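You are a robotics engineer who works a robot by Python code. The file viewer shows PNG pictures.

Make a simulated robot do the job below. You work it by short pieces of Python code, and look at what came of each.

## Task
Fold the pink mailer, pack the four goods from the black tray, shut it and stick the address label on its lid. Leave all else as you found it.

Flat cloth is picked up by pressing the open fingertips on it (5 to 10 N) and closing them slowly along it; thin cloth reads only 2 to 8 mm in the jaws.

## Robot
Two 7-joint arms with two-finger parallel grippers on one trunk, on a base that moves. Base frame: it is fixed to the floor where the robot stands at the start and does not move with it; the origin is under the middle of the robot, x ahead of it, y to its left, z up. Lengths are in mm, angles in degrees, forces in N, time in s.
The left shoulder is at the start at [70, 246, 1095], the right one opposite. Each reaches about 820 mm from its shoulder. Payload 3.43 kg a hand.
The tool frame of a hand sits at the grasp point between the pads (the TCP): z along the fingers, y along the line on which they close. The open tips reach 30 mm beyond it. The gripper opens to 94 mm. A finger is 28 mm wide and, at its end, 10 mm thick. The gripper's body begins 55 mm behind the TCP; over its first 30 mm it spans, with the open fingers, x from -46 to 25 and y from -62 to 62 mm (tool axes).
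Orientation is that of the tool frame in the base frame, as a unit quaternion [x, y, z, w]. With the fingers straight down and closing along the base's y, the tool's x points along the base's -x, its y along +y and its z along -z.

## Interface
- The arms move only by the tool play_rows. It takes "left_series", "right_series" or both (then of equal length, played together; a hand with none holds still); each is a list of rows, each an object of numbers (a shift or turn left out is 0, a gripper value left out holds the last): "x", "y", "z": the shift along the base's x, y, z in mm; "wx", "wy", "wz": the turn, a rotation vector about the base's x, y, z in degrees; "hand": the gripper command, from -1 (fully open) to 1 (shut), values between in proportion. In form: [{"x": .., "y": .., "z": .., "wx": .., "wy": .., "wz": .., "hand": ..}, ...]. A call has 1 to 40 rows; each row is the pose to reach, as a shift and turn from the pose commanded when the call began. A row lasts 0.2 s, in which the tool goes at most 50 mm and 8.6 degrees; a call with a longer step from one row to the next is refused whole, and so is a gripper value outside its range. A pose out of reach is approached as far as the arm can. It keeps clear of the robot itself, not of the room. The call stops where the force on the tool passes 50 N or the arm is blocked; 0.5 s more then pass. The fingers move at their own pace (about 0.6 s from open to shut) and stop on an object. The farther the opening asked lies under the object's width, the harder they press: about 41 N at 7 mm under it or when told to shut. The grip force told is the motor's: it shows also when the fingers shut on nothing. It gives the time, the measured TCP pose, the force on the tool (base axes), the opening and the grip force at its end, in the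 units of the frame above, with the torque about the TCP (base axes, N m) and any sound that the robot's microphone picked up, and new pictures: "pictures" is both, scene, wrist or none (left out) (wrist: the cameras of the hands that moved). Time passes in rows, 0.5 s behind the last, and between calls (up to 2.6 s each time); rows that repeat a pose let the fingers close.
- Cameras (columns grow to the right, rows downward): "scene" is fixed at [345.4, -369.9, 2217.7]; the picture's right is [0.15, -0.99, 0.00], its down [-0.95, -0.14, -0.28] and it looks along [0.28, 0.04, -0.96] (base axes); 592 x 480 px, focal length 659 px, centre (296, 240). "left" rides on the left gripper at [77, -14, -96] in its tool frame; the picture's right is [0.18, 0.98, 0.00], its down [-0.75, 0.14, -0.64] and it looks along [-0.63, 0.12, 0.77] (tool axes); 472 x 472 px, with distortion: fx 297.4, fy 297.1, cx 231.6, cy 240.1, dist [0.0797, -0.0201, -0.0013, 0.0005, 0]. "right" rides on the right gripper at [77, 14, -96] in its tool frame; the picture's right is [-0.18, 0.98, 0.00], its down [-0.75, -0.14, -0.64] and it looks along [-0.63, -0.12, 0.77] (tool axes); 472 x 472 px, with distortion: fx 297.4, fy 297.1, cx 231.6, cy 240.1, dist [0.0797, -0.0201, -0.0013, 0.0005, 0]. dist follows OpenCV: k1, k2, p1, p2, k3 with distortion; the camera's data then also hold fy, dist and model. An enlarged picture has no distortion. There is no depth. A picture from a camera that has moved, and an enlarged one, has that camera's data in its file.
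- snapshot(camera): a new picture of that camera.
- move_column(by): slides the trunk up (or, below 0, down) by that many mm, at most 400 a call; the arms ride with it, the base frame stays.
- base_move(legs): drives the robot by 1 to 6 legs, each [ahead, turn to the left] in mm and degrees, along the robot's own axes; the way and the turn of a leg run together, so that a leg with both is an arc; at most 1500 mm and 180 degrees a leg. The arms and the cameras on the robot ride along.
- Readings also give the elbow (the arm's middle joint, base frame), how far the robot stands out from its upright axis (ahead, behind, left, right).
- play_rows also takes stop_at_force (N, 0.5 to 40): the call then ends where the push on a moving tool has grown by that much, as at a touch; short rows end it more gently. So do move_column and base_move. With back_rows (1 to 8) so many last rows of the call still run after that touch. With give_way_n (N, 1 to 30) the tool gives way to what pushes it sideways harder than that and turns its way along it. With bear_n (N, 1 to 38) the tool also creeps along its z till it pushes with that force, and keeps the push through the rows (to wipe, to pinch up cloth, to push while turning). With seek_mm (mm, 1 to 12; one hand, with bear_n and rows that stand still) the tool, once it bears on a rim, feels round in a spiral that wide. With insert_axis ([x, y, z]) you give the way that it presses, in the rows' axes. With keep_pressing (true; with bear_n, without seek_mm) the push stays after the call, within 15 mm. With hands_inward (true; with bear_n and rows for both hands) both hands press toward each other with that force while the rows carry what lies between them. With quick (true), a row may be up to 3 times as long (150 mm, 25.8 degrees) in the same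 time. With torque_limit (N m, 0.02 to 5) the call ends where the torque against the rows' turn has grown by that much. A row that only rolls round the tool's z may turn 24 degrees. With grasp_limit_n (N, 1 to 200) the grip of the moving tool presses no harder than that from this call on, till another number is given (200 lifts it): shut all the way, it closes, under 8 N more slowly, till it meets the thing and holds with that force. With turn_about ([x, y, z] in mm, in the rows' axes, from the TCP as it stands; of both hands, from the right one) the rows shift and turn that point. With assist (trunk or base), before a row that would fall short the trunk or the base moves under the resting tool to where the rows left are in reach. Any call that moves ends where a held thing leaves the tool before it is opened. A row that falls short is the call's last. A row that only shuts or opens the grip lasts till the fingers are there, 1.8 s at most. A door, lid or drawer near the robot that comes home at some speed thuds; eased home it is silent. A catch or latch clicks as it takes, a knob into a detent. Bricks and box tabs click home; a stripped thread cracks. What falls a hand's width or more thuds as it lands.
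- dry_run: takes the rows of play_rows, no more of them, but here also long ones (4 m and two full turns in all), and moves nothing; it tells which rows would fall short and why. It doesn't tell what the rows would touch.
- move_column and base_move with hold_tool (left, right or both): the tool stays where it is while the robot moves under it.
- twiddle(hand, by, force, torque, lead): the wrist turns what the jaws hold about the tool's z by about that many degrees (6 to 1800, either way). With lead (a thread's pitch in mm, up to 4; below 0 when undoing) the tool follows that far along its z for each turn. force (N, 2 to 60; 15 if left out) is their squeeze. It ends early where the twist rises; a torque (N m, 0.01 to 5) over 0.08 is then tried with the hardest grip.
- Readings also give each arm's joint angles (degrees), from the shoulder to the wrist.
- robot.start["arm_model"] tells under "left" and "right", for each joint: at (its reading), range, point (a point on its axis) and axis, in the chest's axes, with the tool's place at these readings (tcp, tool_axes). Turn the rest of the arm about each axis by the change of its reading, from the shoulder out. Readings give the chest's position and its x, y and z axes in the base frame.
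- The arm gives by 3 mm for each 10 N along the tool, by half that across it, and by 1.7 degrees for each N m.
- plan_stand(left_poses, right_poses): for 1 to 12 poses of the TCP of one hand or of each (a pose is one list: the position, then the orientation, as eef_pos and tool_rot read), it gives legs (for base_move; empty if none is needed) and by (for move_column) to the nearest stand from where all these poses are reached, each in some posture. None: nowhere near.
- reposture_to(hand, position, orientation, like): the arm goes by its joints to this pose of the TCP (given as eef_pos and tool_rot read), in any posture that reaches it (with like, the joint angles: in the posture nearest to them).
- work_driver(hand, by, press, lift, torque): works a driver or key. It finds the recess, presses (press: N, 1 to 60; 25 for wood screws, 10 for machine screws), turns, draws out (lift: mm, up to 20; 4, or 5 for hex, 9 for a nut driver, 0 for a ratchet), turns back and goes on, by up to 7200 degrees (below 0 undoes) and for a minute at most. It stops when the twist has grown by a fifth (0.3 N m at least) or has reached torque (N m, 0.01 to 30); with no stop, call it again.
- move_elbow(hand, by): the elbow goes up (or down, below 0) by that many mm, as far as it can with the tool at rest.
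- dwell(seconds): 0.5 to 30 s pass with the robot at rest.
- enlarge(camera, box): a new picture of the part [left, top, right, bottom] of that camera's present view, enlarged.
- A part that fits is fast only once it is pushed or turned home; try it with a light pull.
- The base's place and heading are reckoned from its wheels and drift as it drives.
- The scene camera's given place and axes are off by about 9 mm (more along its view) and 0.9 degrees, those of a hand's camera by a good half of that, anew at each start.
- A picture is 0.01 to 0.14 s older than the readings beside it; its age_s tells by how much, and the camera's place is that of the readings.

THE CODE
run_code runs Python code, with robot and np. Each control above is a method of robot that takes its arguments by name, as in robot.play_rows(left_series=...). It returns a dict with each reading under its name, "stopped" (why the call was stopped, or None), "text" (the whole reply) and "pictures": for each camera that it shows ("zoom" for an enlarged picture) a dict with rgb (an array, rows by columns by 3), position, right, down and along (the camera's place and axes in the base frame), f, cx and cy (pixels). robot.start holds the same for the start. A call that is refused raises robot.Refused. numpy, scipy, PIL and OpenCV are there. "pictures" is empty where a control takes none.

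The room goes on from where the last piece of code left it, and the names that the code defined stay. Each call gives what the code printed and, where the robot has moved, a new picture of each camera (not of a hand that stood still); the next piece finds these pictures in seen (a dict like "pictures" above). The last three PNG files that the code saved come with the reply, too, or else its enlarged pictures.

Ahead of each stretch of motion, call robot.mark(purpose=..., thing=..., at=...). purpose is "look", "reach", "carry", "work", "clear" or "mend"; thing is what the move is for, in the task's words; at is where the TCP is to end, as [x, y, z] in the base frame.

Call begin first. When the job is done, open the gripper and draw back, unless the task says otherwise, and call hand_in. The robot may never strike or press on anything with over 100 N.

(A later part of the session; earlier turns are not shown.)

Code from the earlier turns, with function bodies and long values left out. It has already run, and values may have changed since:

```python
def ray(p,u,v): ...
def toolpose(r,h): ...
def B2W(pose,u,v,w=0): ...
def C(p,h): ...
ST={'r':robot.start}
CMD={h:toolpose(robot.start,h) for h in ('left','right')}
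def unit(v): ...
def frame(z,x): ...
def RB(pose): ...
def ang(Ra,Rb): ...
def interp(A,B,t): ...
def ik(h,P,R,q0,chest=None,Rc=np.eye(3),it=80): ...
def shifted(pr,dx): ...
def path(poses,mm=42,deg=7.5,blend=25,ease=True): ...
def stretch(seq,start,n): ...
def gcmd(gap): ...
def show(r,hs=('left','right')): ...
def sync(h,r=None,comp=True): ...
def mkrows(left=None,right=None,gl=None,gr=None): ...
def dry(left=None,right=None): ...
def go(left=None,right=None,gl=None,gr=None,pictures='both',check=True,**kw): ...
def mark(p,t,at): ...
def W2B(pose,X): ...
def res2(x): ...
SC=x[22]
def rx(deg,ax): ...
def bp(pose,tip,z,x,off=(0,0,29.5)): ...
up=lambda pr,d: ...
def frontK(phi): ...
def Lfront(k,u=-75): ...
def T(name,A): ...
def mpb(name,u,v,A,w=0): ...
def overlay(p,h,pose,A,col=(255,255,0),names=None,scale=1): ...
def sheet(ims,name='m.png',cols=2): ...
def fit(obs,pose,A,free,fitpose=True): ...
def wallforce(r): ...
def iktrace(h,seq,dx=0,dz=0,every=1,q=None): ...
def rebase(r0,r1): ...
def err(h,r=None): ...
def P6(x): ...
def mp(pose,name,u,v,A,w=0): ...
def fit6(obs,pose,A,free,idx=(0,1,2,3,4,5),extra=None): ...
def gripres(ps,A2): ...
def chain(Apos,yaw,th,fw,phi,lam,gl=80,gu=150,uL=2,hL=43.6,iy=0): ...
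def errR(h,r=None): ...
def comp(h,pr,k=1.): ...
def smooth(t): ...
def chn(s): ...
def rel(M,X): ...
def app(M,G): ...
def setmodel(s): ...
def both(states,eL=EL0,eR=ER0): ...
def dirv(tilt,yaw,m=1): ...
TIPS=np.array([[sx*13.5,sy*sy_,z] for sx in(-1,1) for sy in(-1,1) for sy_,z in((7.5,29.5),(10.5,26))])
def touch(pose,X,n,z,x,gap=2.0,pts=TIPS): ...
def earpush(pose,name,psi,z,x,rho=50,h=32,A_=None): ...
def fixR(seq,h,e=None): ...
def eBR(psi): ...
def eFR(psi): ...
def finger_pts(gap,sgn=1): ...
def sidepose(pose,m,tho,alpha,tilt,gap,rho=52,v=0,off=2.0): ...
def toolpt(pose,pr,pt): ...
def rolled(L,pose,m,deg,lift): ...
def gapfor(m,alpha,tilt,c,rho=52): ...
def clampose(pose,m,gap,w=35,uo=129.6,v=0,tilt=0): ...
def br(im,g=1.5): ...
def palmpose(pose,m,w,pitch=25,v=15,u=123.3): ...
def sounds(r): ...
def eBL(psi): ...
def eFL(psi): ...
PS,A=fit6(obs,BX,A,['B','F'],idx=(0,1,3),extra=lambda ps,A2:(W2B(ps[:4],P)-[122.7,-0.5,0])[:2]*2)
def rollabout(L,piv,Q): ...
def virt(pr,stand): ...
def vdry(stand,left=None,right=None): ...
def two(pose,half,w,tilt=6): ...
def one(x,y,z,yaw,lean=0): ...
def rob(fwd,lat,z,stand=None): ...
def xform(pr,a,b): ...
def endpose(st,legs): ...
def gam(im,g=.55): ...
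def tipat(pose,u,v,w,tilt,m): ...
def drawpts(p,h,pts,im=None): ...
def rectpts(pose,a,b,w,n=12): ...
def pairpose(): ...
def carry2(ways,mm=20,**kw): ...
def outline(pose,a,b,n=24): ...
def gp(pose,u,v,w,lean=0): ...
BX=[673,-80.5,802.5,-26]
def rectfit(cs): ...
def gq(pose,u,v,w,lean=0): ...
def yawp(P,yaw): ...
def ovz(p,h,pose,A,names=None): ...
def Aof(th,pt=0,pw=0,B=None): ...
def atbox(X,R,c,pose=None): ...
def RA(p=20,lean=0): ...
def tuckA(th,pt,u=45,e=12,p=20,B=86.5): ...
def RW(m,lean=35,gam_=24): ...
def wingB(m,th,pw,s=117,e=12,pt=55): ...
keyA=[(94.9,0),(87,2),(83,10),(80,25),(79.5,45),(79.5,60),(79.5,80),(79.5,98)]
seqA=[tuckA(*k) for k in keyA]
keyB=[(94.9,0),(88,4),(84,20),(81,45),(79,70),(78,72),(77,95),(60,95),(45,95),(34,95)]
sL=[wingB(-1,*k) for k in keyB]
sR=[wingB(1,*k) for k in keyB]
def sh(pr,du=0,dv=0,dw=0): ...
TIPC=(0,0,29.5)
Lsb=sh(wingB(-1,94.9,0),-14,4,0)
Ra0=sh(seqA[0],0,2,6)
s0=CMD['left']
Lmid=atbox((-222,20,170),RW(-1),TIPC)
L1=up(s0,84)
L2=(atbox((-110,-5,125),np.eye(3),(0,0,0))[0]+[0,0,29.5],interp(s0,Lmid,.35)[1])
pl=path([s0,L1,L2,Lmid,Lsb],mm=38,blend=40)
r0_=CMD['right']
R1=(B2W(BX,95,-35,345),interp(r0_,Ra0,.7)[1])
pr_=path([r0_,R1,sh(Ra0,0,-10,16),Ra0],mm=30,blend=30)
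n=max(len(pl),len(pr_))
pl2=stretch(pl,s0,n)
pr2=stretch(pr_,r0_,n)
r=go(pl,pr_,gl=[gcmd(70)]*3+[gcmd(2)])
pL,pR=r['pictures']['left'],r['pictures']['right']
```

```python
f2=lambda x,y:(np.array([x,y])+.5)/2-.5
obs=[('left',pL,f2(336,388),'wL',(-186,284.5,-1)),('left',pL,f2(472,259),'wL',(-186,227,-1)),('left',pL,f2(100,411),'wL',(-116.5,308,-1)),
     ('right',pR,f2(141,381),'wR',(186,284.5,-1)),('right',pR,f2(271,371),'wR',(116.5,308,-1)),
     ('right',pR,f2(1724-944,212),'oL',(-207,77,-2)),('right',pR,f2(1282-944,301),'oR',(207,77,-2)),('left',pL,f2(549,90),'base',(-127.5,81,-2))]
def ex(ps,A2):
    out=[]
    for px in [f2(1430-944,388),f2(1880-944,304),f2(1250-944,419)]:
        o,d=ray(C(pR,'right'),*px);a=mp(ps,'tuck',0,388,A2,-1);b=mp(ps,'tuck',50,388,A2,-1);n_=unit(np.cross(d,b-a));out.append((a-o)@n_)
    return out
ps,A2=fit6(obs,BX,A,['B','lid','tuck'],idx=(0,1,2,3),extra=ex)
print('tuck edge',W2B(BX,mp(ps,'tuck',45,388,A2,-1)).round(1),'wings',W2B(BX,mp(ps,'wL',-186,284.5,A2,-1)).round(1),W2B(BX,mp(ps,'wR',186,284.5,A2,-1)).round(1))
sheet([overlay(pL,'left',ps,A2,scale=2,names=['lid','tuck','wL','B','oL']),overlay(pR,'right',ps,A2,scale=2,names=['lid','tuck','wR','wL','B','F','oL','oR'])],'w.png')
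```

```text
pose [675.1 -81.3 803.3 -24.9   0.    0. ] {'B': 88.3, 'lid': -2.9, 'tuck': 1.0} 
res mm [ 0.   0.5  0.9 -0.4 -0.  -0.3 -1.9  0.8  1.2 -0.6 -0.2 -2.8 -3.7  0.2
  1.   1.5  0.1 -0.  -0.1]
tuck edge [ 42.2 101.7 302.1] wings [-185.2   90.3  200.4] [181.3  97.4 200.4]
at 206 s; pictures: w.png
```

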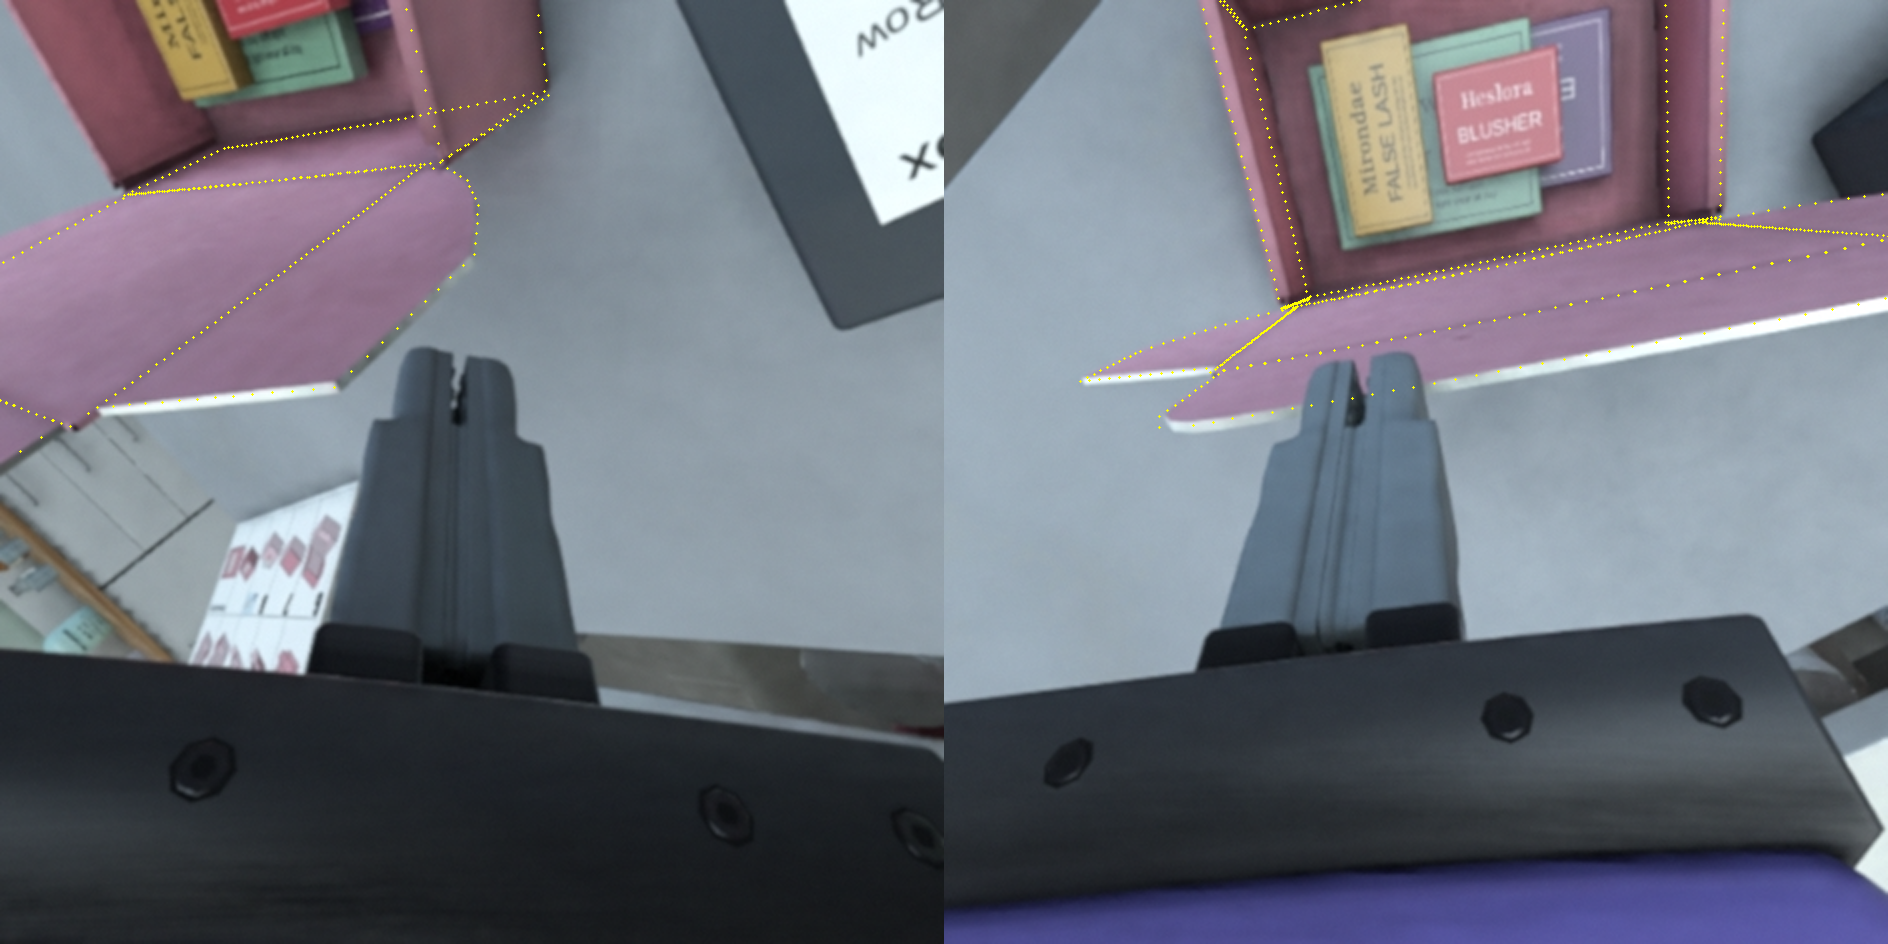

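```python
BX=[674,-80.8,803,-25.0];A['B']=86.5;A['lid']=-1
def tA(th,pt,e=13): return sh(tuckA(th,pt,e=e,B=87),0,0,-1)
first=sh(tA(94.5,0),0,1,1)
seq=[first,tA(91,.5),tA(87.5,2),tA(85,6),tA(83,12),tA(81.5,20),tA(80.5,28),tA(80,35)]
for p_ in seq:print(toolpt(BX,p_,TIPC).round(1))
mark('work','mailer lid tuck flap',tA(79.5,98)[0])
r=go(None,seq);sounds(r)
pR=r['pictures']['right'];pL=robot.snapshot(camera='left')['pictures']['left']
A2=Aof(80,35,0,87)
sheet([overlay(pL,'left',BX,A2,scale=2,names=['lid','tuck','wL','B','oL']),overlay(pR,'right',BX,A2,scale=2,names=['lid','tuck','wR','wL','B','F','oL','oR'])],'w.png')
print(toolpt(BX,toolpose(r,'right'),TIPC).round(1))
```

```text
[ 44.3 103.6 301.2]
[ 44.3  86.2 301. ]
[ 44.3  70.6 300.7]
[ 44.3  55.9 299.2]
[ 44.3  40.9 296.1]
[ 44.3  26.2 290.8]
[ 44.3  14.2 284.3]
[ 44.3   5.9 277.9]
t 208.4 stopped: None
  left P [ 860.1   73.4 1014.3] err [-1.   0.2  1.2] 0.4 F [-0.3, 0.2, 0.1] M [-0.03, 0.0, 0.0] gap 1.2 0.0 q [102.7, 38.5, 82.4, 83.8, -28.6, -82.3, 34.8]
  right P [ 666.4 -126.  1111.4] err [-3.3  1.7  2.7] 0.4 F [-2.7, 1.1, 11.1] M [0.04, 0.21, -0.02] gap 2.5 0.0 q [138.5, 33.7, 54.4, 88.7, 8.8, -127.7, 92.0]
  extra {"right joints allow a turn about the tool's z of": [130.0, -300.0]}
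[]
[ 44.1   2.1 280.7]
at 208 s; pictures: scene, right, w.png
```

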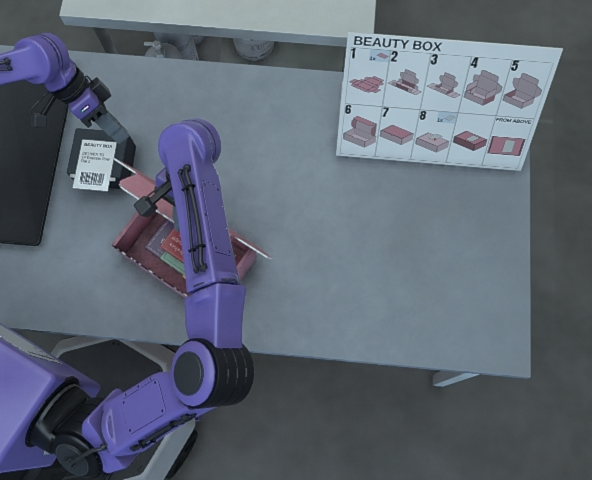

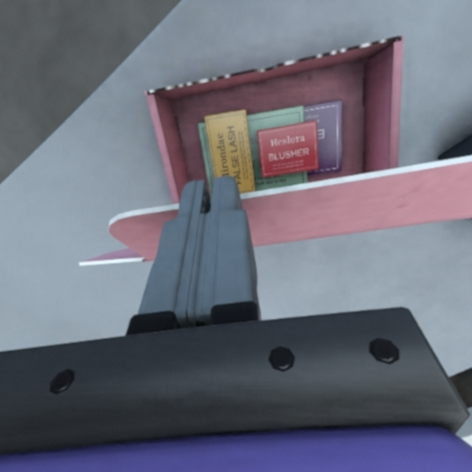

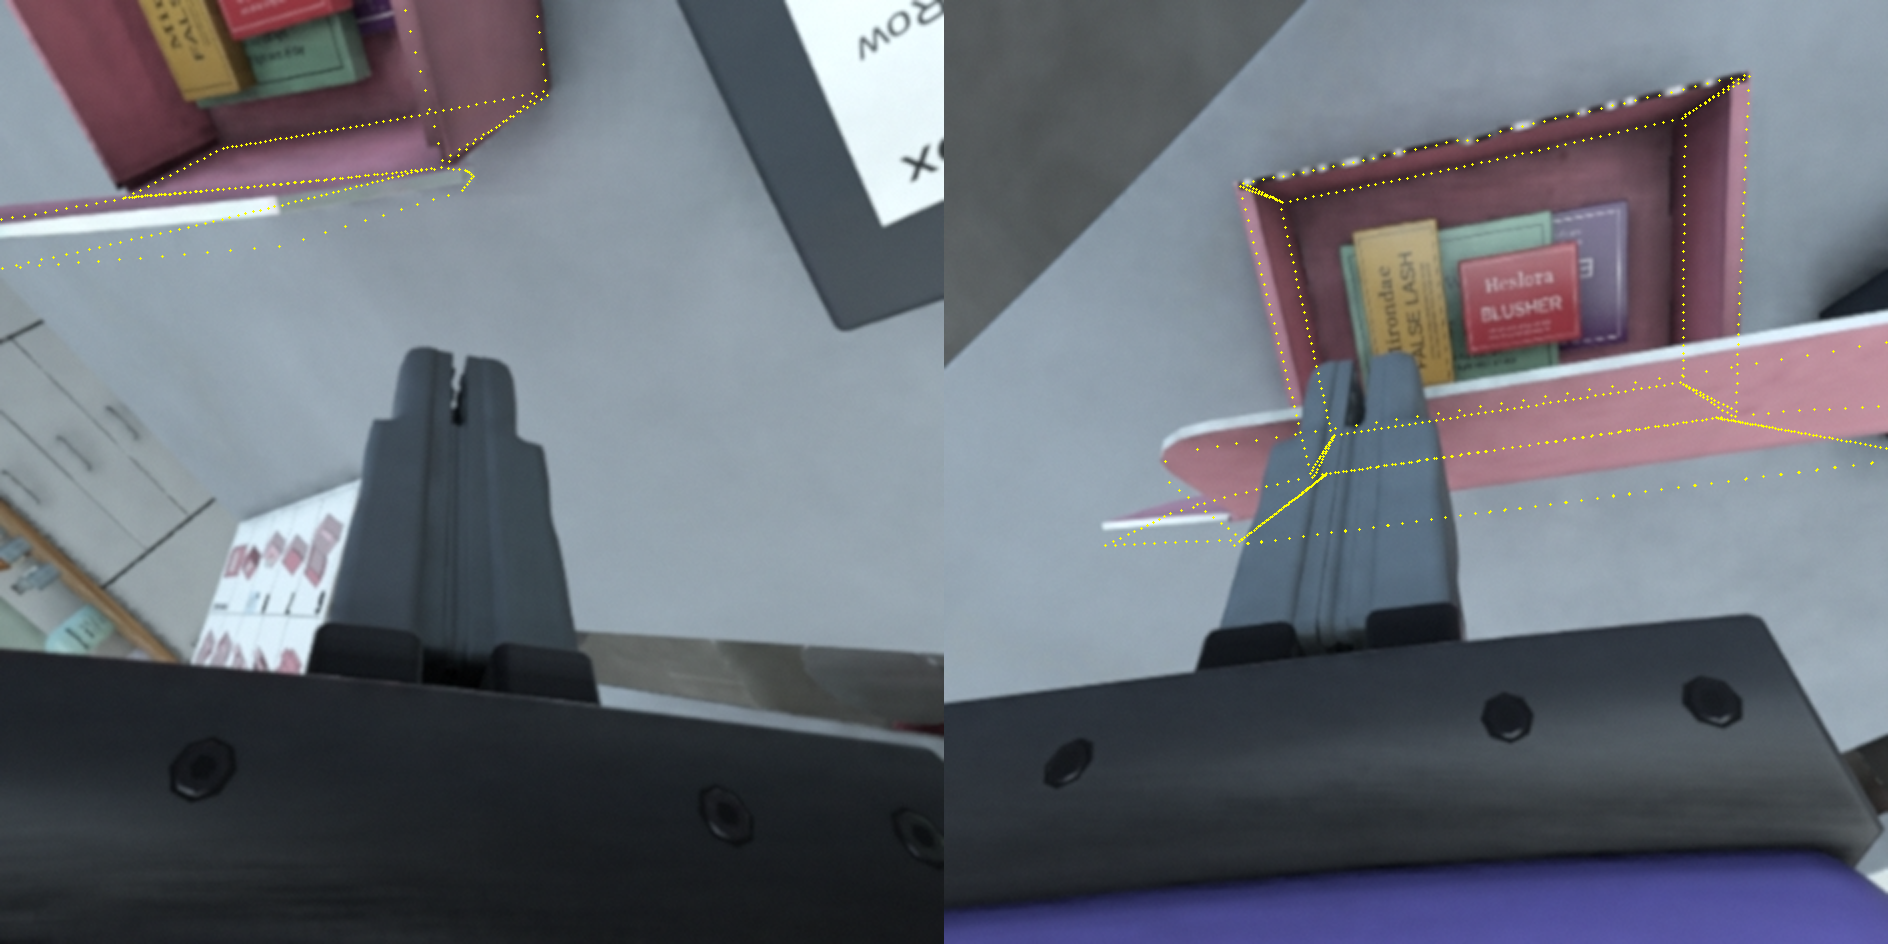

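```python
def edge_res(ps,A2,h,p,pxs,n,a,b,w=-1):
    out=[]
    for px in pxs:
        o,d=ray(C(p,h),*px);X=mp(ps,n,*a,A2,w);Y=mp(ps,n,*b,A2,w);out.append((X-o)@unit(np.cross(d,Y-X)))
    return out
obs=[('left',pL,f2(278,206),'wL',(-186,284.5,-1)),('right',pR,f2(1104-944,525),'wR',(186,284.5,-1)),('right',pR,f2(1227-944,516),'wR',(116.5,308,-1))]
ex=lambda ps,A2:edge_res(ps,A2,'right',pR,[f2(1430-944,391),f2(1880-944,318),f2(1250-944,418)],'tuck',(0,388),(50,388))+edge_res(ps,A2,'right',pR,[f2(1460-944,489),f2(1880-944,434)],'lid',(0,316),(50,316),-2)
ps,A2=fit6(obs,BX,Aof(78,25),['B','lid','tuck'],idx=(),extra=ex)
print('theta',180-A2['B']-A2['lid'])
E=mpb('tuck',45,388,A2,-1);Cc=mpb('lid',45,316,A2,-1);H=mpb('B',45,159,A2,-1);print(E,Cc,H)
P,R=toolpose(r,'right');print('edge in tool',R.T@(B2W(BX,*E)-P))
F=-RB(BX).T@np.array(r['right_force']);print('F',F,'Mt',np.cross(E-Cc,F)[0],'Ml',np.cross(E-H,F)[0],'MB',np.cross(E-[45,79.3,-1],F)[0])
print(robot.dwell(seconds=.5)['right_mean force'] if False else '')
```

```text
pose [674.  -80.8 803.  -25.    0.    0. ] {'B': 83.7, 'lid': 21.9, 'tuck': 25.2} 
res mm [-0.6 -0.4 -0.1  1.6  4.4 -0.3 -0.   0.2 -0.2 -0.3  0.4]
theta 74.41975283116275
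[ 4.43421374e+01 -1.07665502e-01  2.78619034e+02] [ 44.34213744  46.24491415 224.90707305] [44.34213744 87.79672616 75.8868759 ]
edge in tool [ 1.33292983 -0.27644597 32.20114175]
F [ -0.14413074   2.91191111 -11.1       ] Mt 358.10917810271144 Ml 385.40072327637006 MB 67.19931454220887
at 208 s; pictures: none, as the robot has not moved
```

```python
seq=[tA(79,p_,e=14) for p_ in (43,53,63,73,83,92,100)]
for p_ in seq:print(toolpt(BX,p_,TIPC).round(1))
r=go(None,seq);sounds(r)
pR=r['pictures']['right'];pL=robot.snapshot(camera='left')['pictures']['left']
A2=Aof(78,98,0,87)
sheet([overlay(pL,'left',BX,A2,scale=2,names=['lid','tuck','wL','B','oL']),overlay(pR,'right',BX,A2,scale=2,names=['lid','tuck','wR','wL','B','F','oL','oR'])],'w.png')
print(toolpt(BX,toolpose(r,'right'),TIPC).round(1),-RB(BX).T@np.array(r['right_force']))
```

```text
[ 44.3  -3.1 268.6]
[ 44.3  -9.4 258. ]
[ 44.3 -13.3 248.4]
[ 44.3 -15.4 238.7]
[ 44.3 -15.7 228.8]
[ 44.3 -14.5 219.9]
[ 44.3 -12.4 212.3]
t 210.3 stopped: None
  left P [ 859.7   73.5 1012.6] err [-1.4  0.3 -0.5] 0.3 F [-0.2, 0.2, -0.4] M [-0.02, -0.01, 0.0] gap 1.2 0.0 q [102.8, 38.4, 82.4, 83.8, -28.5, -82.4, 34.9]
  right P [ 651.2 -118.5 1044.1] err [-2.   1.5  1.1] 0.3 F [-1.3, 0.3, 4.0] M [0.01, 0.01, 0.02] gap 2.8 0.1 q [133.7, 38.9, 54.8, 99.2, -4.3, -115.3, 88.6]
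  extra {"right joints allow a turn about the tool's z of": [140.0, -310.0]}
[]
[ 43.7 -14.9 213.4] [-0.2775114  1.3049856 -4.       ]
at 210 s; pictures: scene, right, w.png
```

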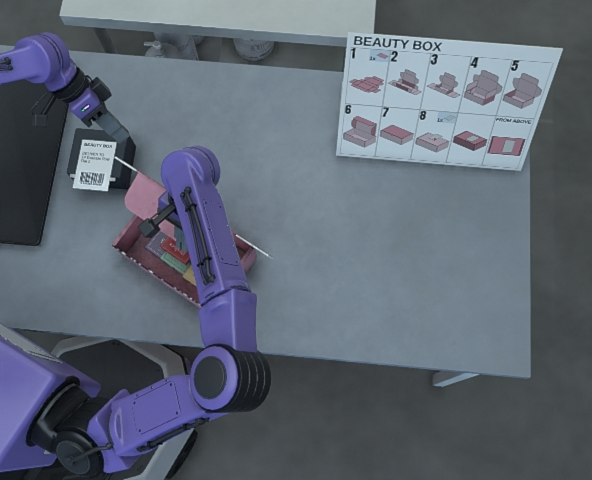

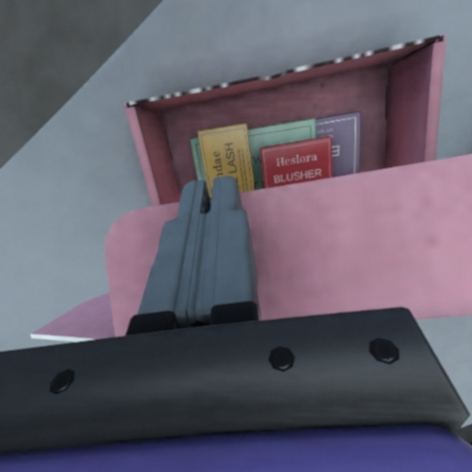

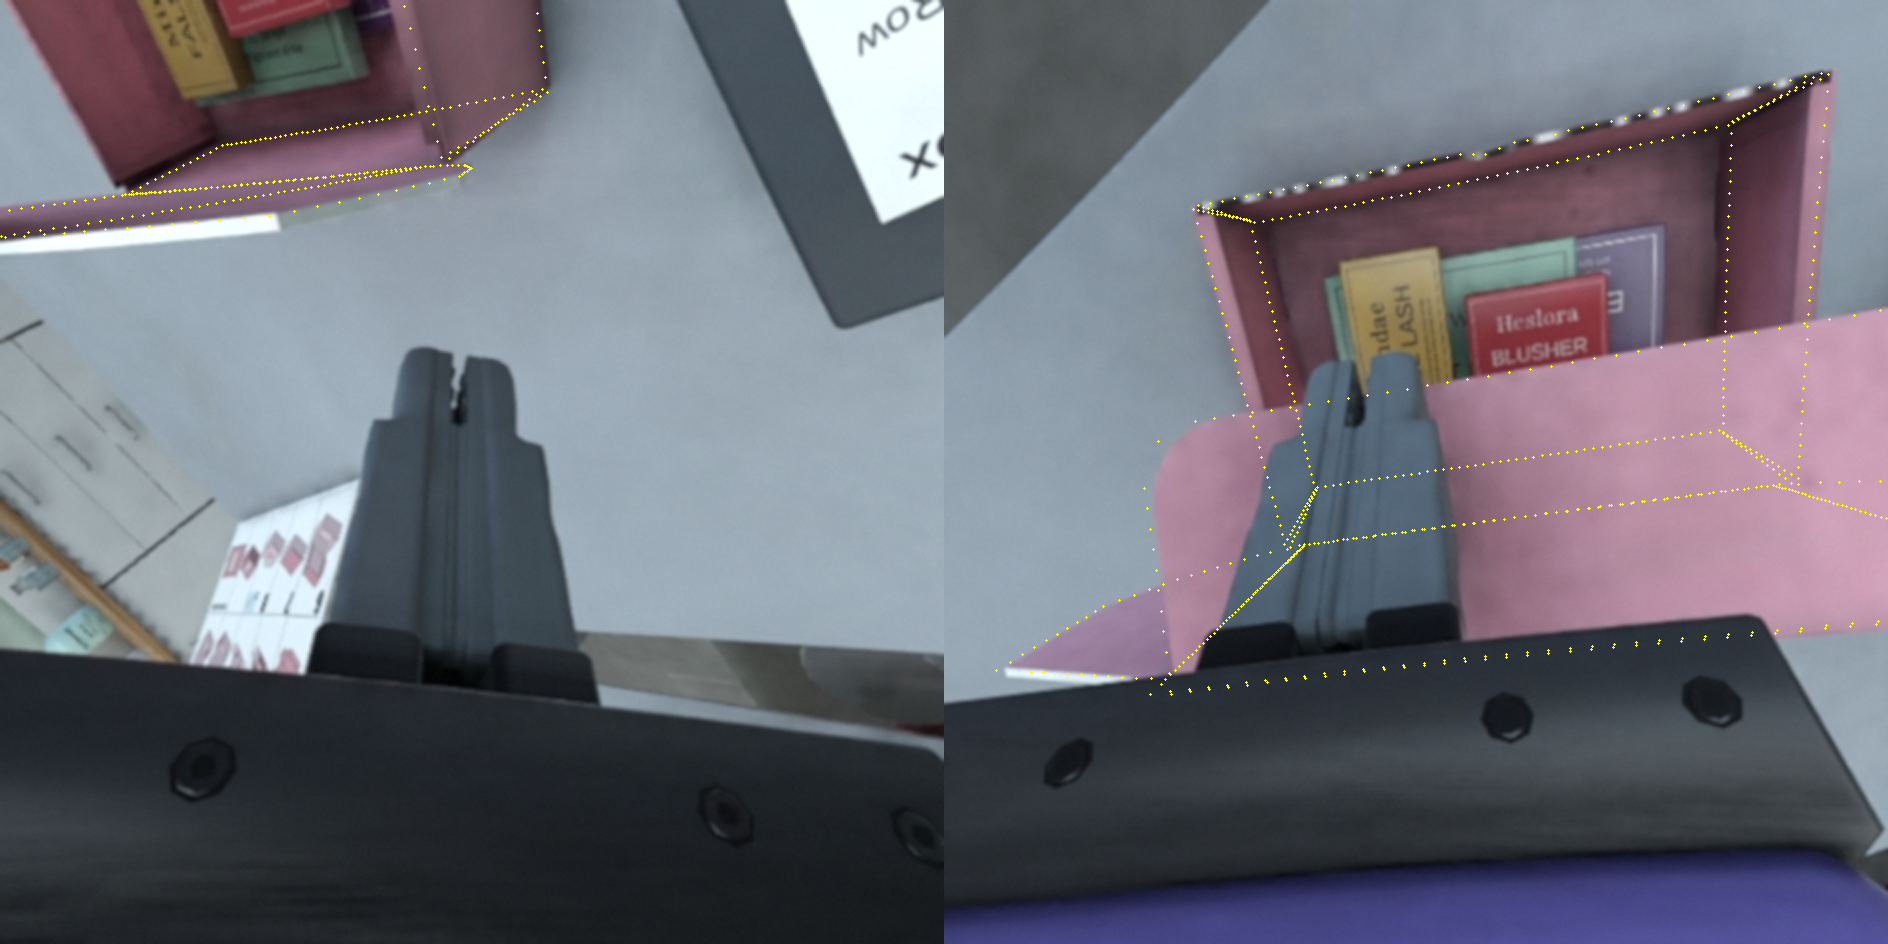

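```python
s0=CMD['right'];Rsb=sh(wingB(1,92,0),14,4,0)
ori=lambda t:RB(BX).T@interp(s0,Rsb,t)[1]
way=[s0,atbox((48,-13,262),ori(0),TIPC),atbox((75,0,296),ori(.15),TIPC),atbox((170,40,280),ori(.7),TIPC),atbox((214,75,222),ori(1),TIPC),Rsb]
seq=path(way,mm=36,blend=30);print(len(seq))
mark('reach','mailer lid side wings',Rsb[0])
r=go(None,seq);sounds(r)
pR=r['pictures']['right'];pL=robot.snapshot(camera='left')['pictures']['left']
A2=Aof(90,55,0,86.5)
sheet([overlay(pL,'left',BX,A2,scale=2,names=['lid','tuck','wL','B','oL']),overlay(pR,'right',BX,A2,scale=2,names=['lid','tuck','wR','wL','B','F','oL','oR'])],'w.png')
for h in CMD:print(h,toolpt(BX,toolpose(r,h),TIPC).round(1))
```

```text
11
t 213.1 stopped: None
  left P [ 859.9   73.2 1012.4] err [-1.2  0.  -0.7] 0.3 F [0.2, 1.1, 0.0] M [0.0, 0.02, -0.04] gap 1.2 0.0 q [102.8, 38.5, 82.4, 83.8, -28.6, -82.4, 34.9]
  right P [ 663.6 -321.4 1012.9] err [-1.8 -1.2 -1.2] 0.3 F [0.2, -0.3, 0.2] M [-0.01, -0.01, 0.0] gap 2.6 0.1 q [120.1, 71.1, 62.8, 85.7, -16.4, -99.4, 21.1]
  extra {"right joints allow a turn about the tool's z of": [200.0, -200.0]}
[]
left [-201.2  103.2  185.3]
right [205.5  92.2 185.8]
at 213 s; pictures: scene, right, w.png
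```

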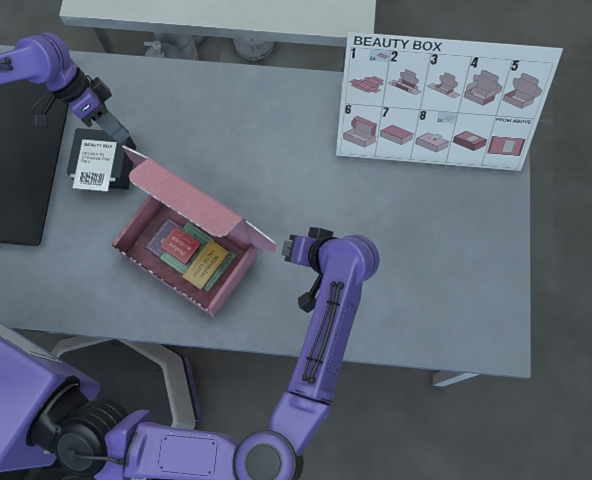

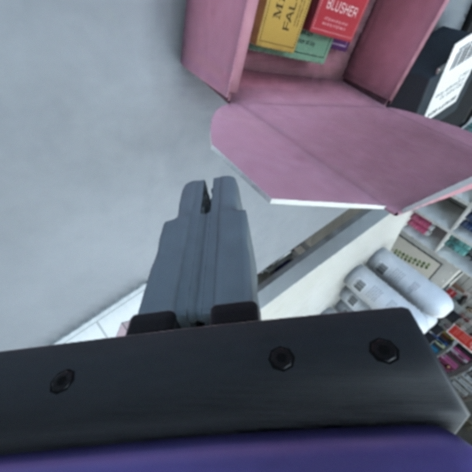

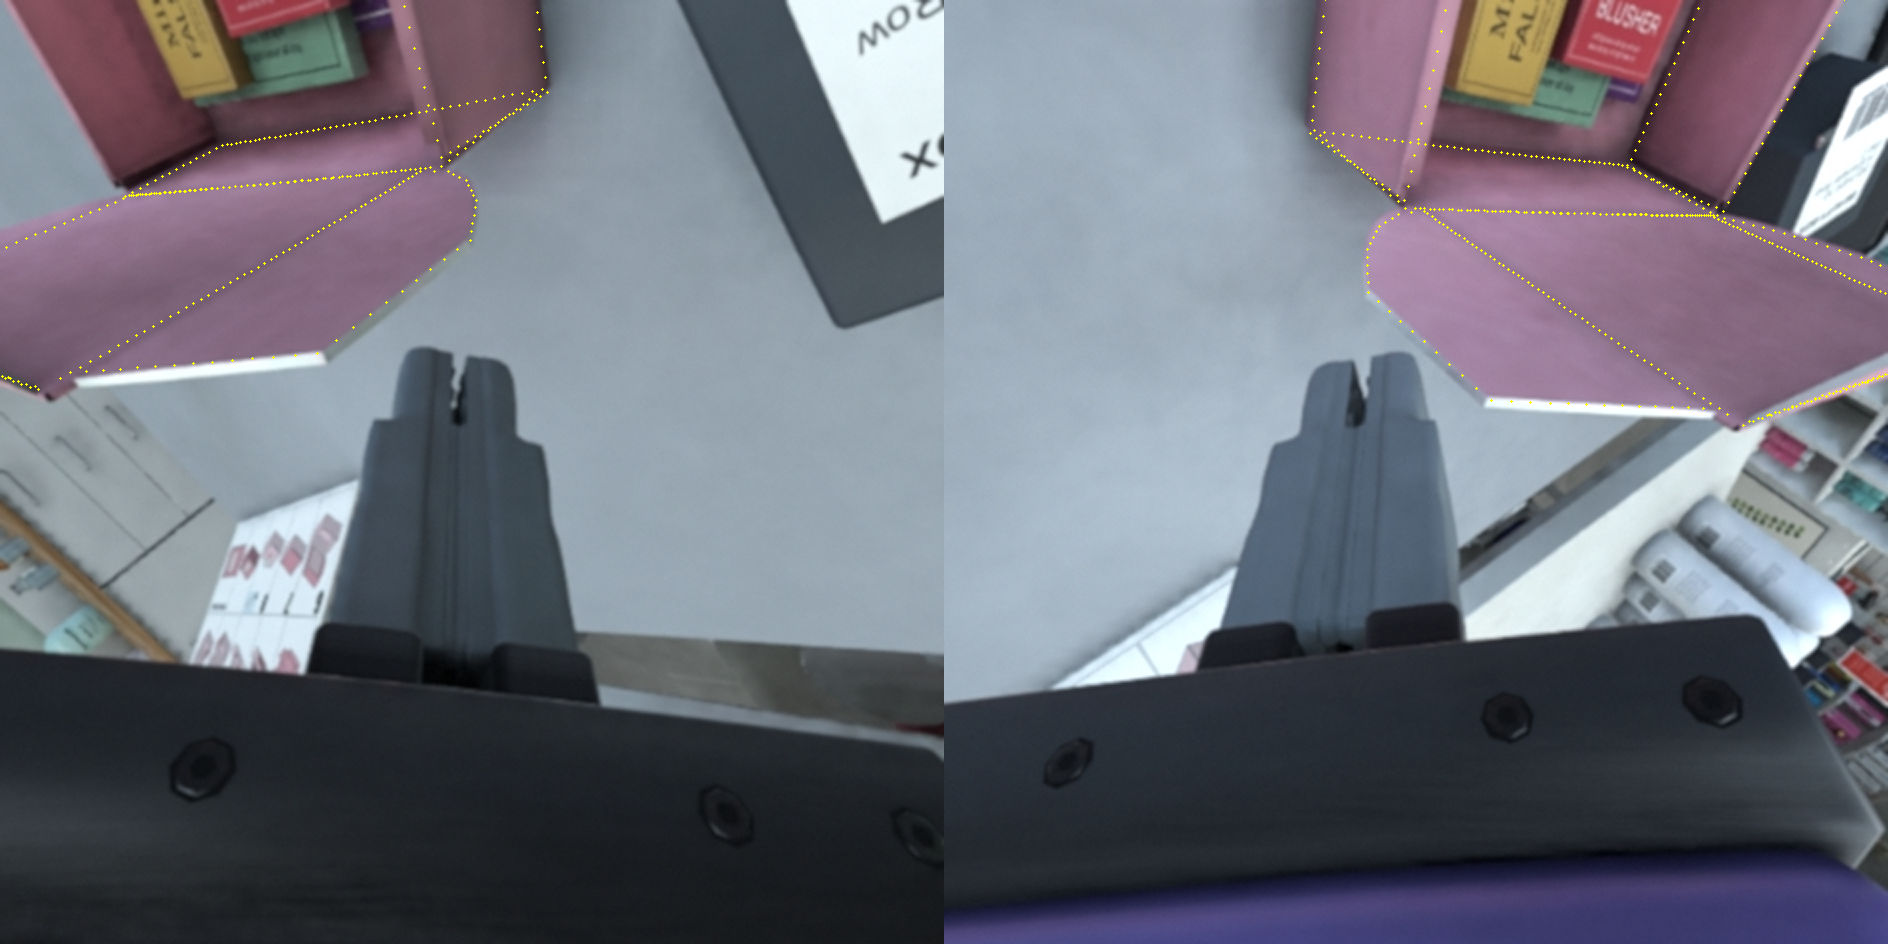

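```python
def Aof(th,pt=0,pw=0,B=None):
    A2=dict(A);A2['B']=B if B is not None else min(90.5,86.5+.4*max(0,90-th));A2['lid']=180-th-A2['B'];A2['tuck']=pt;A2['wL']=A2['wR']=pw;return A2
def wB(m,th,pw,e=13,s=118,bias=1): return sh(wingB(m,th,pw,s=s,e=e),-m*bias,0,0)
keys=[(86.5,2),(84,7),(82,14),(80,22),(79,31)]
SS={}
for m,h in((-1,'left'),(1,'right')):
    a=sh(wB(m,90,0),m*2,3,0);SS[h]=[interp(CMD[h],a,.65),a,wB(m,89,0)]+[wB(m,*k) for k in keys]
mark('work','mailer lid side wings',wB(1,74,96)[0])
r=go(SS['left'],SS['right']);sounds(r)
def look2(A2,pose=None,nm=['lid','tuck','wR','wL','B','F','oL','oR']):
    global pL,pR
    r=ST['r'];pose=BX if pose is None else pose
    pL=r['pictures']['left'] if 'left' in r['pictures'] else robot.snapshot(camera='left')['pictures']['left']
    pR=r['pictures']['right'] if 'right' in r['pictures'] else robot.snapshot(camera='right')['pictures']['right']
    sheet([overlay(pL,'left',pose,A2,scale=2,names=nm),overlay(pR,'right',pose,A2,scale=2,names=nm)],'w.png')
    for h in CMD:print(h,'tip',toolpt(pose,toolpose(r,h),TIPC).round(1),'push',(-RB(pose).T@np.array(r[h+'_force'])).round(1))
look2(Aof(79,55,31))
```

```text
t 215.1 stopped: None
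  left P [ 778.3   86.2 1007. ] err [-0.7  0.3  0.4] 0.4 F [1.0, 3.1, 1.1] M [0.02, -0.01, -0.03] gap 1.3 0.0 q [105.0, 47.3, 81.9, 106.0, -37.1, -73.2, 45.2]
  right P [ 612.2 -269.5 1007.2] err [-1.6 -1.1  0.6] 0.3 F [-2.8, -3.1, 3.2] M [0.01, 0.0, 0.01] gap 2.1 0.0 q [125.6, 83.9, 61.7, 105.9, -23.4, -97.0, 29.6]
  extra {"left joints allow a turn about the tool's z of": [250.0, -200.0], "right joints allow a turn about the tool's z of": [140.0, -200.0]}
[]
left tip [-178.6   24.1  179.8] push [ 3.2  0.4 -1.1]
right tip [180.2  23.7 180.1] push [-4.   1.2 -3.2]
at 215 s; pictures: scene, right, left, w.png
```

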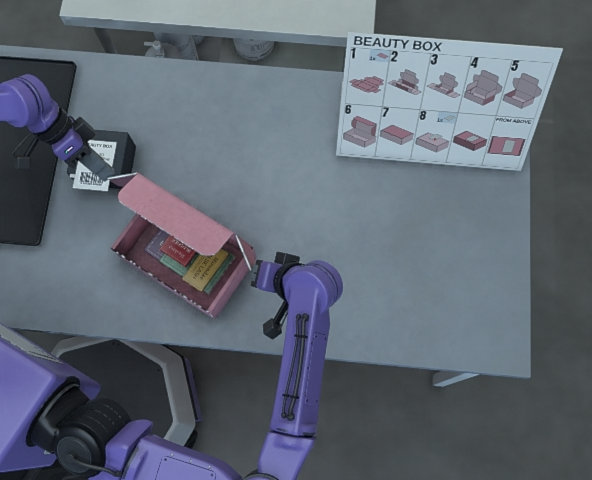

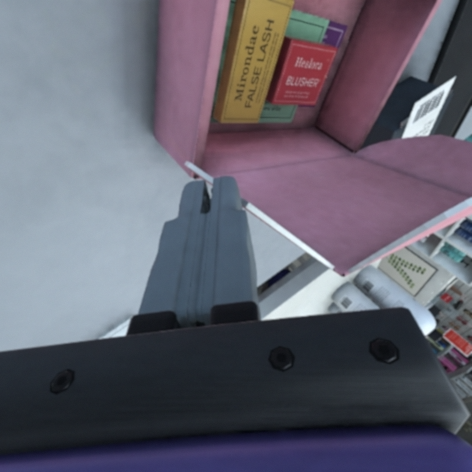

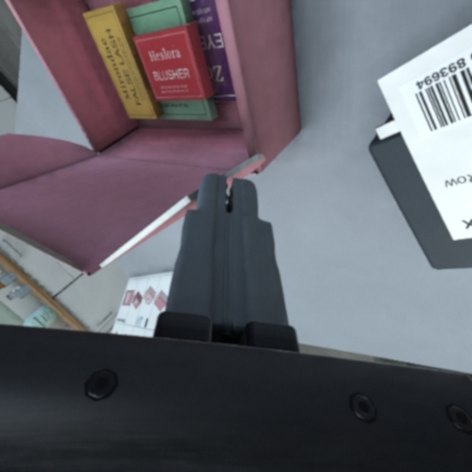

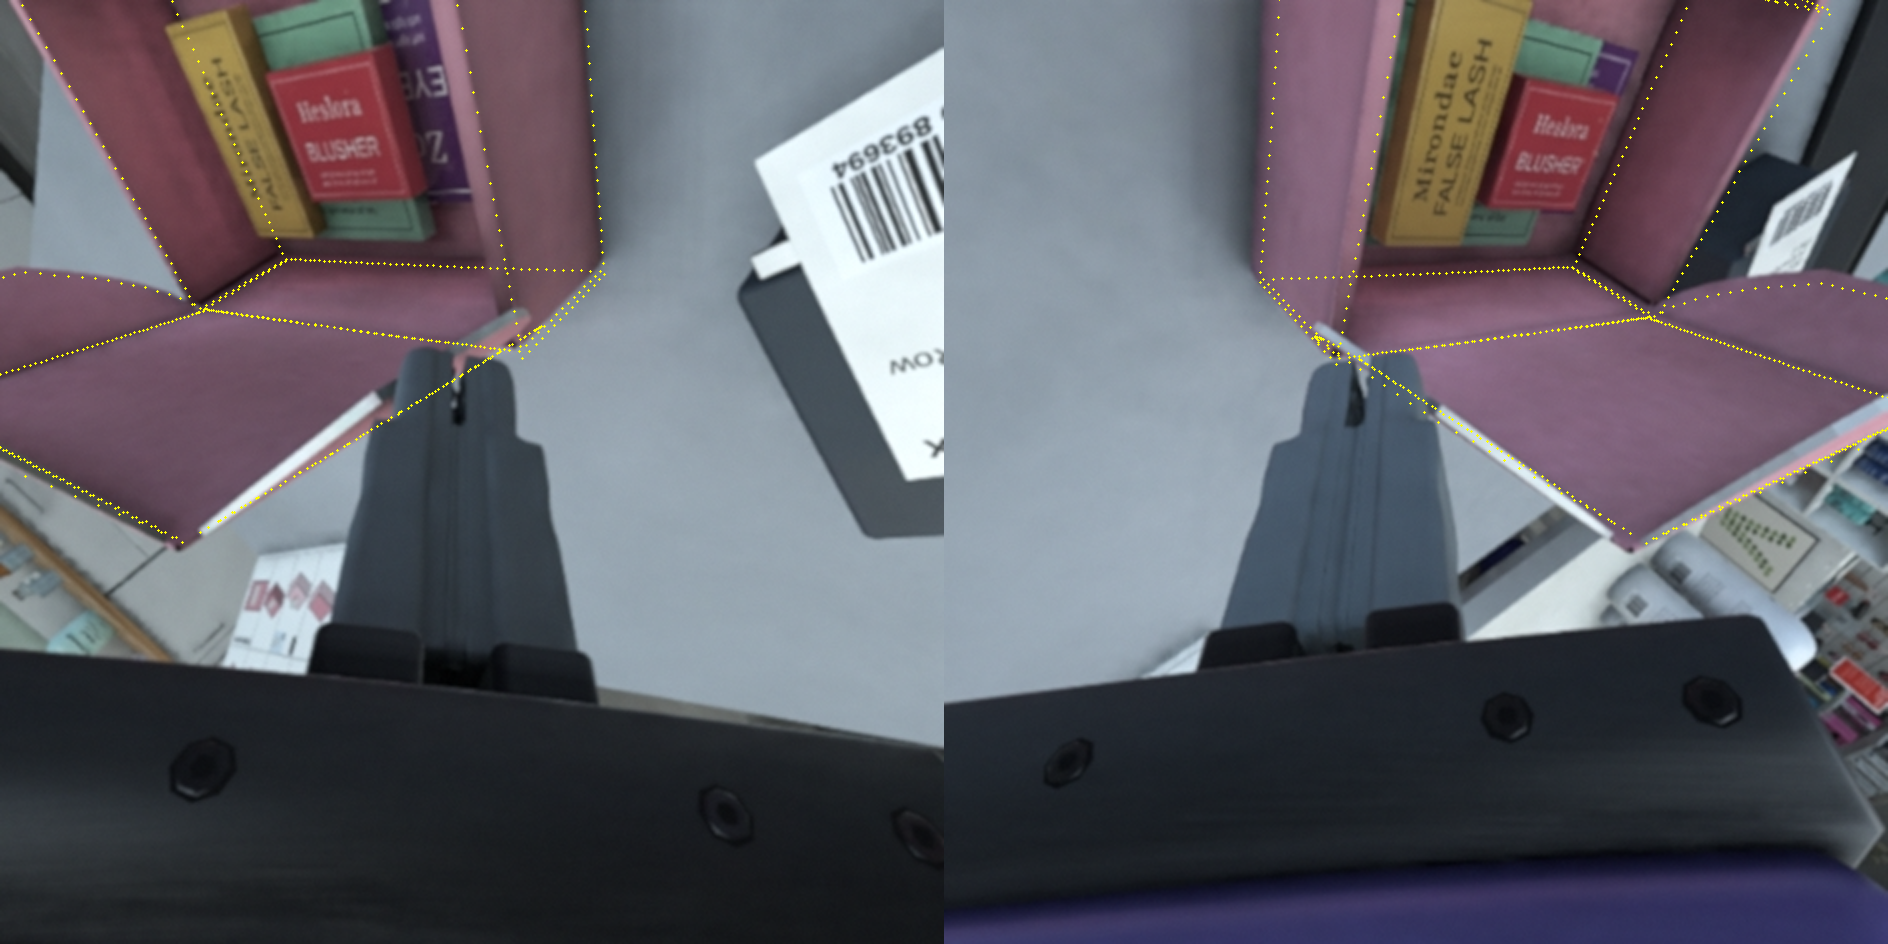

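```python
obs=[('left',pL,f2(377,398),'wL',(-186,284.5,-1)),('left',pL,f2(524,313),'wL',(-186,227,-1)),('left',pL,f2(203,530),'wL',(-116.5,308,-1)),('left',pL,f2(602,262),'base',(-127.5,81,-2)),
('right',pR,f2(1440-944,408),'wR',(186,284.5,-1)),('right',pR,f2(1318-944,324),'wR',(186,227,-1)),('right',pR,f2(1610-944,535),'wR',(116.5,308,-1)),('right',pR,f2(1252-944,272),'base',(127.5,81,-2))]
ps,A2=fit6(obs,BX,Aof(79,55,34),['B','lid','wL','wR'],idx=(0,1,3));print('theta',180-A2['B']-A2['lid'],W2B(BX,ps[:3]))
for m,h,n in((-1,'left','wL'),(1,'right','wR')):
    P,R=toolpose(r,h);print(h,[(R.T@(mp(ps,n,m*186,159+s/SC,A2,-1)-P)).round(1) for s in (112,118,124)])
```

```text
pose [668.  -81.4 803.  -24.9   0.    0. ] {'B': 87.6, 'lid': 12.8, 'wL': 34.6, 'wR': 36.2} 
res mm [ 0.2 -0.3 -1.8  0.8  0.1 -0.8 -0.8  0.   0.5 -0.1  0.5  1.   1.4  0.1
  0.1 -0. ]
theta 79.5919400184941 [ 3.057099   -5.14008439  0.        ]
left [array([ 1.8, -9.9, 35.7]), array([  1.4, -13.4,  30.9]), array([  1. , -16.9,  26.1])]
right [array([ 3.2,  7.2, 34.4]), array([ 2.8, 10.8, 29.5]), array([ 2.4, 14.3, 24.7])]
at 215 s; pictures: none, as the robot has not moved
```

```python
BX=[668,-81.4,803,-24.9]
def wB(m,th,pw,e=15.5,s=118,bias=-2): return sh(wingB(m,th,pw,s=s,e=e),-m*bias,0,0)
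for m,h in((-1,'left'),(1,'right')):print(h,(W2B(BX,wB(m,79.6,35.4)[0])-W2B(BX,CMD[h][0])).round(1))
keys=[(79,42),(78,52),(77,62),(76.5,72),(76,82),(75,90),(74,96)]
SS={h:[wB(m,*k) for k in keys] for m,h in((-1,'left'),(1,'right'))}
for p_ in SS['right']:print(toolpt(BX,p_,TIPC).round(1))
r=go(SS['left'],SS['right']);sounds(r)
look2(Aof(74,55,96))
```

```text
left [ 3.7 -6.4  0.4]
right [ 2.3 -5.7  0.4]
[172.9  16.6 178. ]
[164.2   6.8 175.1]
[154.2  -1.3 172.2]
[144.5  -6.3 170.3]
[135.5  -9.3 169.1]
[128.2 -11.7 167.5]
[122.6 -13.3 166.1]
t 216.9 stopped: None
  left P [713.5  51.4 993.3] err [-1.2  0.6  0. ] 0.2 F [2.0, 1.9, 1.3] M [0.03, -0.05, 0.04] gap 1.4 0.0 q [105.6, 42.4, 80.4, 113.9, -45.7, -64.0, 54.3]
  right P [ 595.8 -203.3  993.4] err [-1.4 -0.9  0.1] 0.1 F [-0.8, -1.7, 0.4] M [-0.02, -0.02, 0.01] gap 2.1 0.0 q [126.1, 87.8, 60.8, 120.2, -30.3, -89.3, 35.7]
  extra {"left joints allow a turn about the tool's z of": [250.0, -200.0], "right joints allow a turn about the tool's z of": [130.0, -200.0]}
[]
left tip [-122.7  -14.6  166.1] push [ 2.6 -1.  -1.3]
right tip [124.  -14.2 166.2] push [-1.9  0.  -0.4]
at 217 s; pictures: scene, right, left, w.png
```

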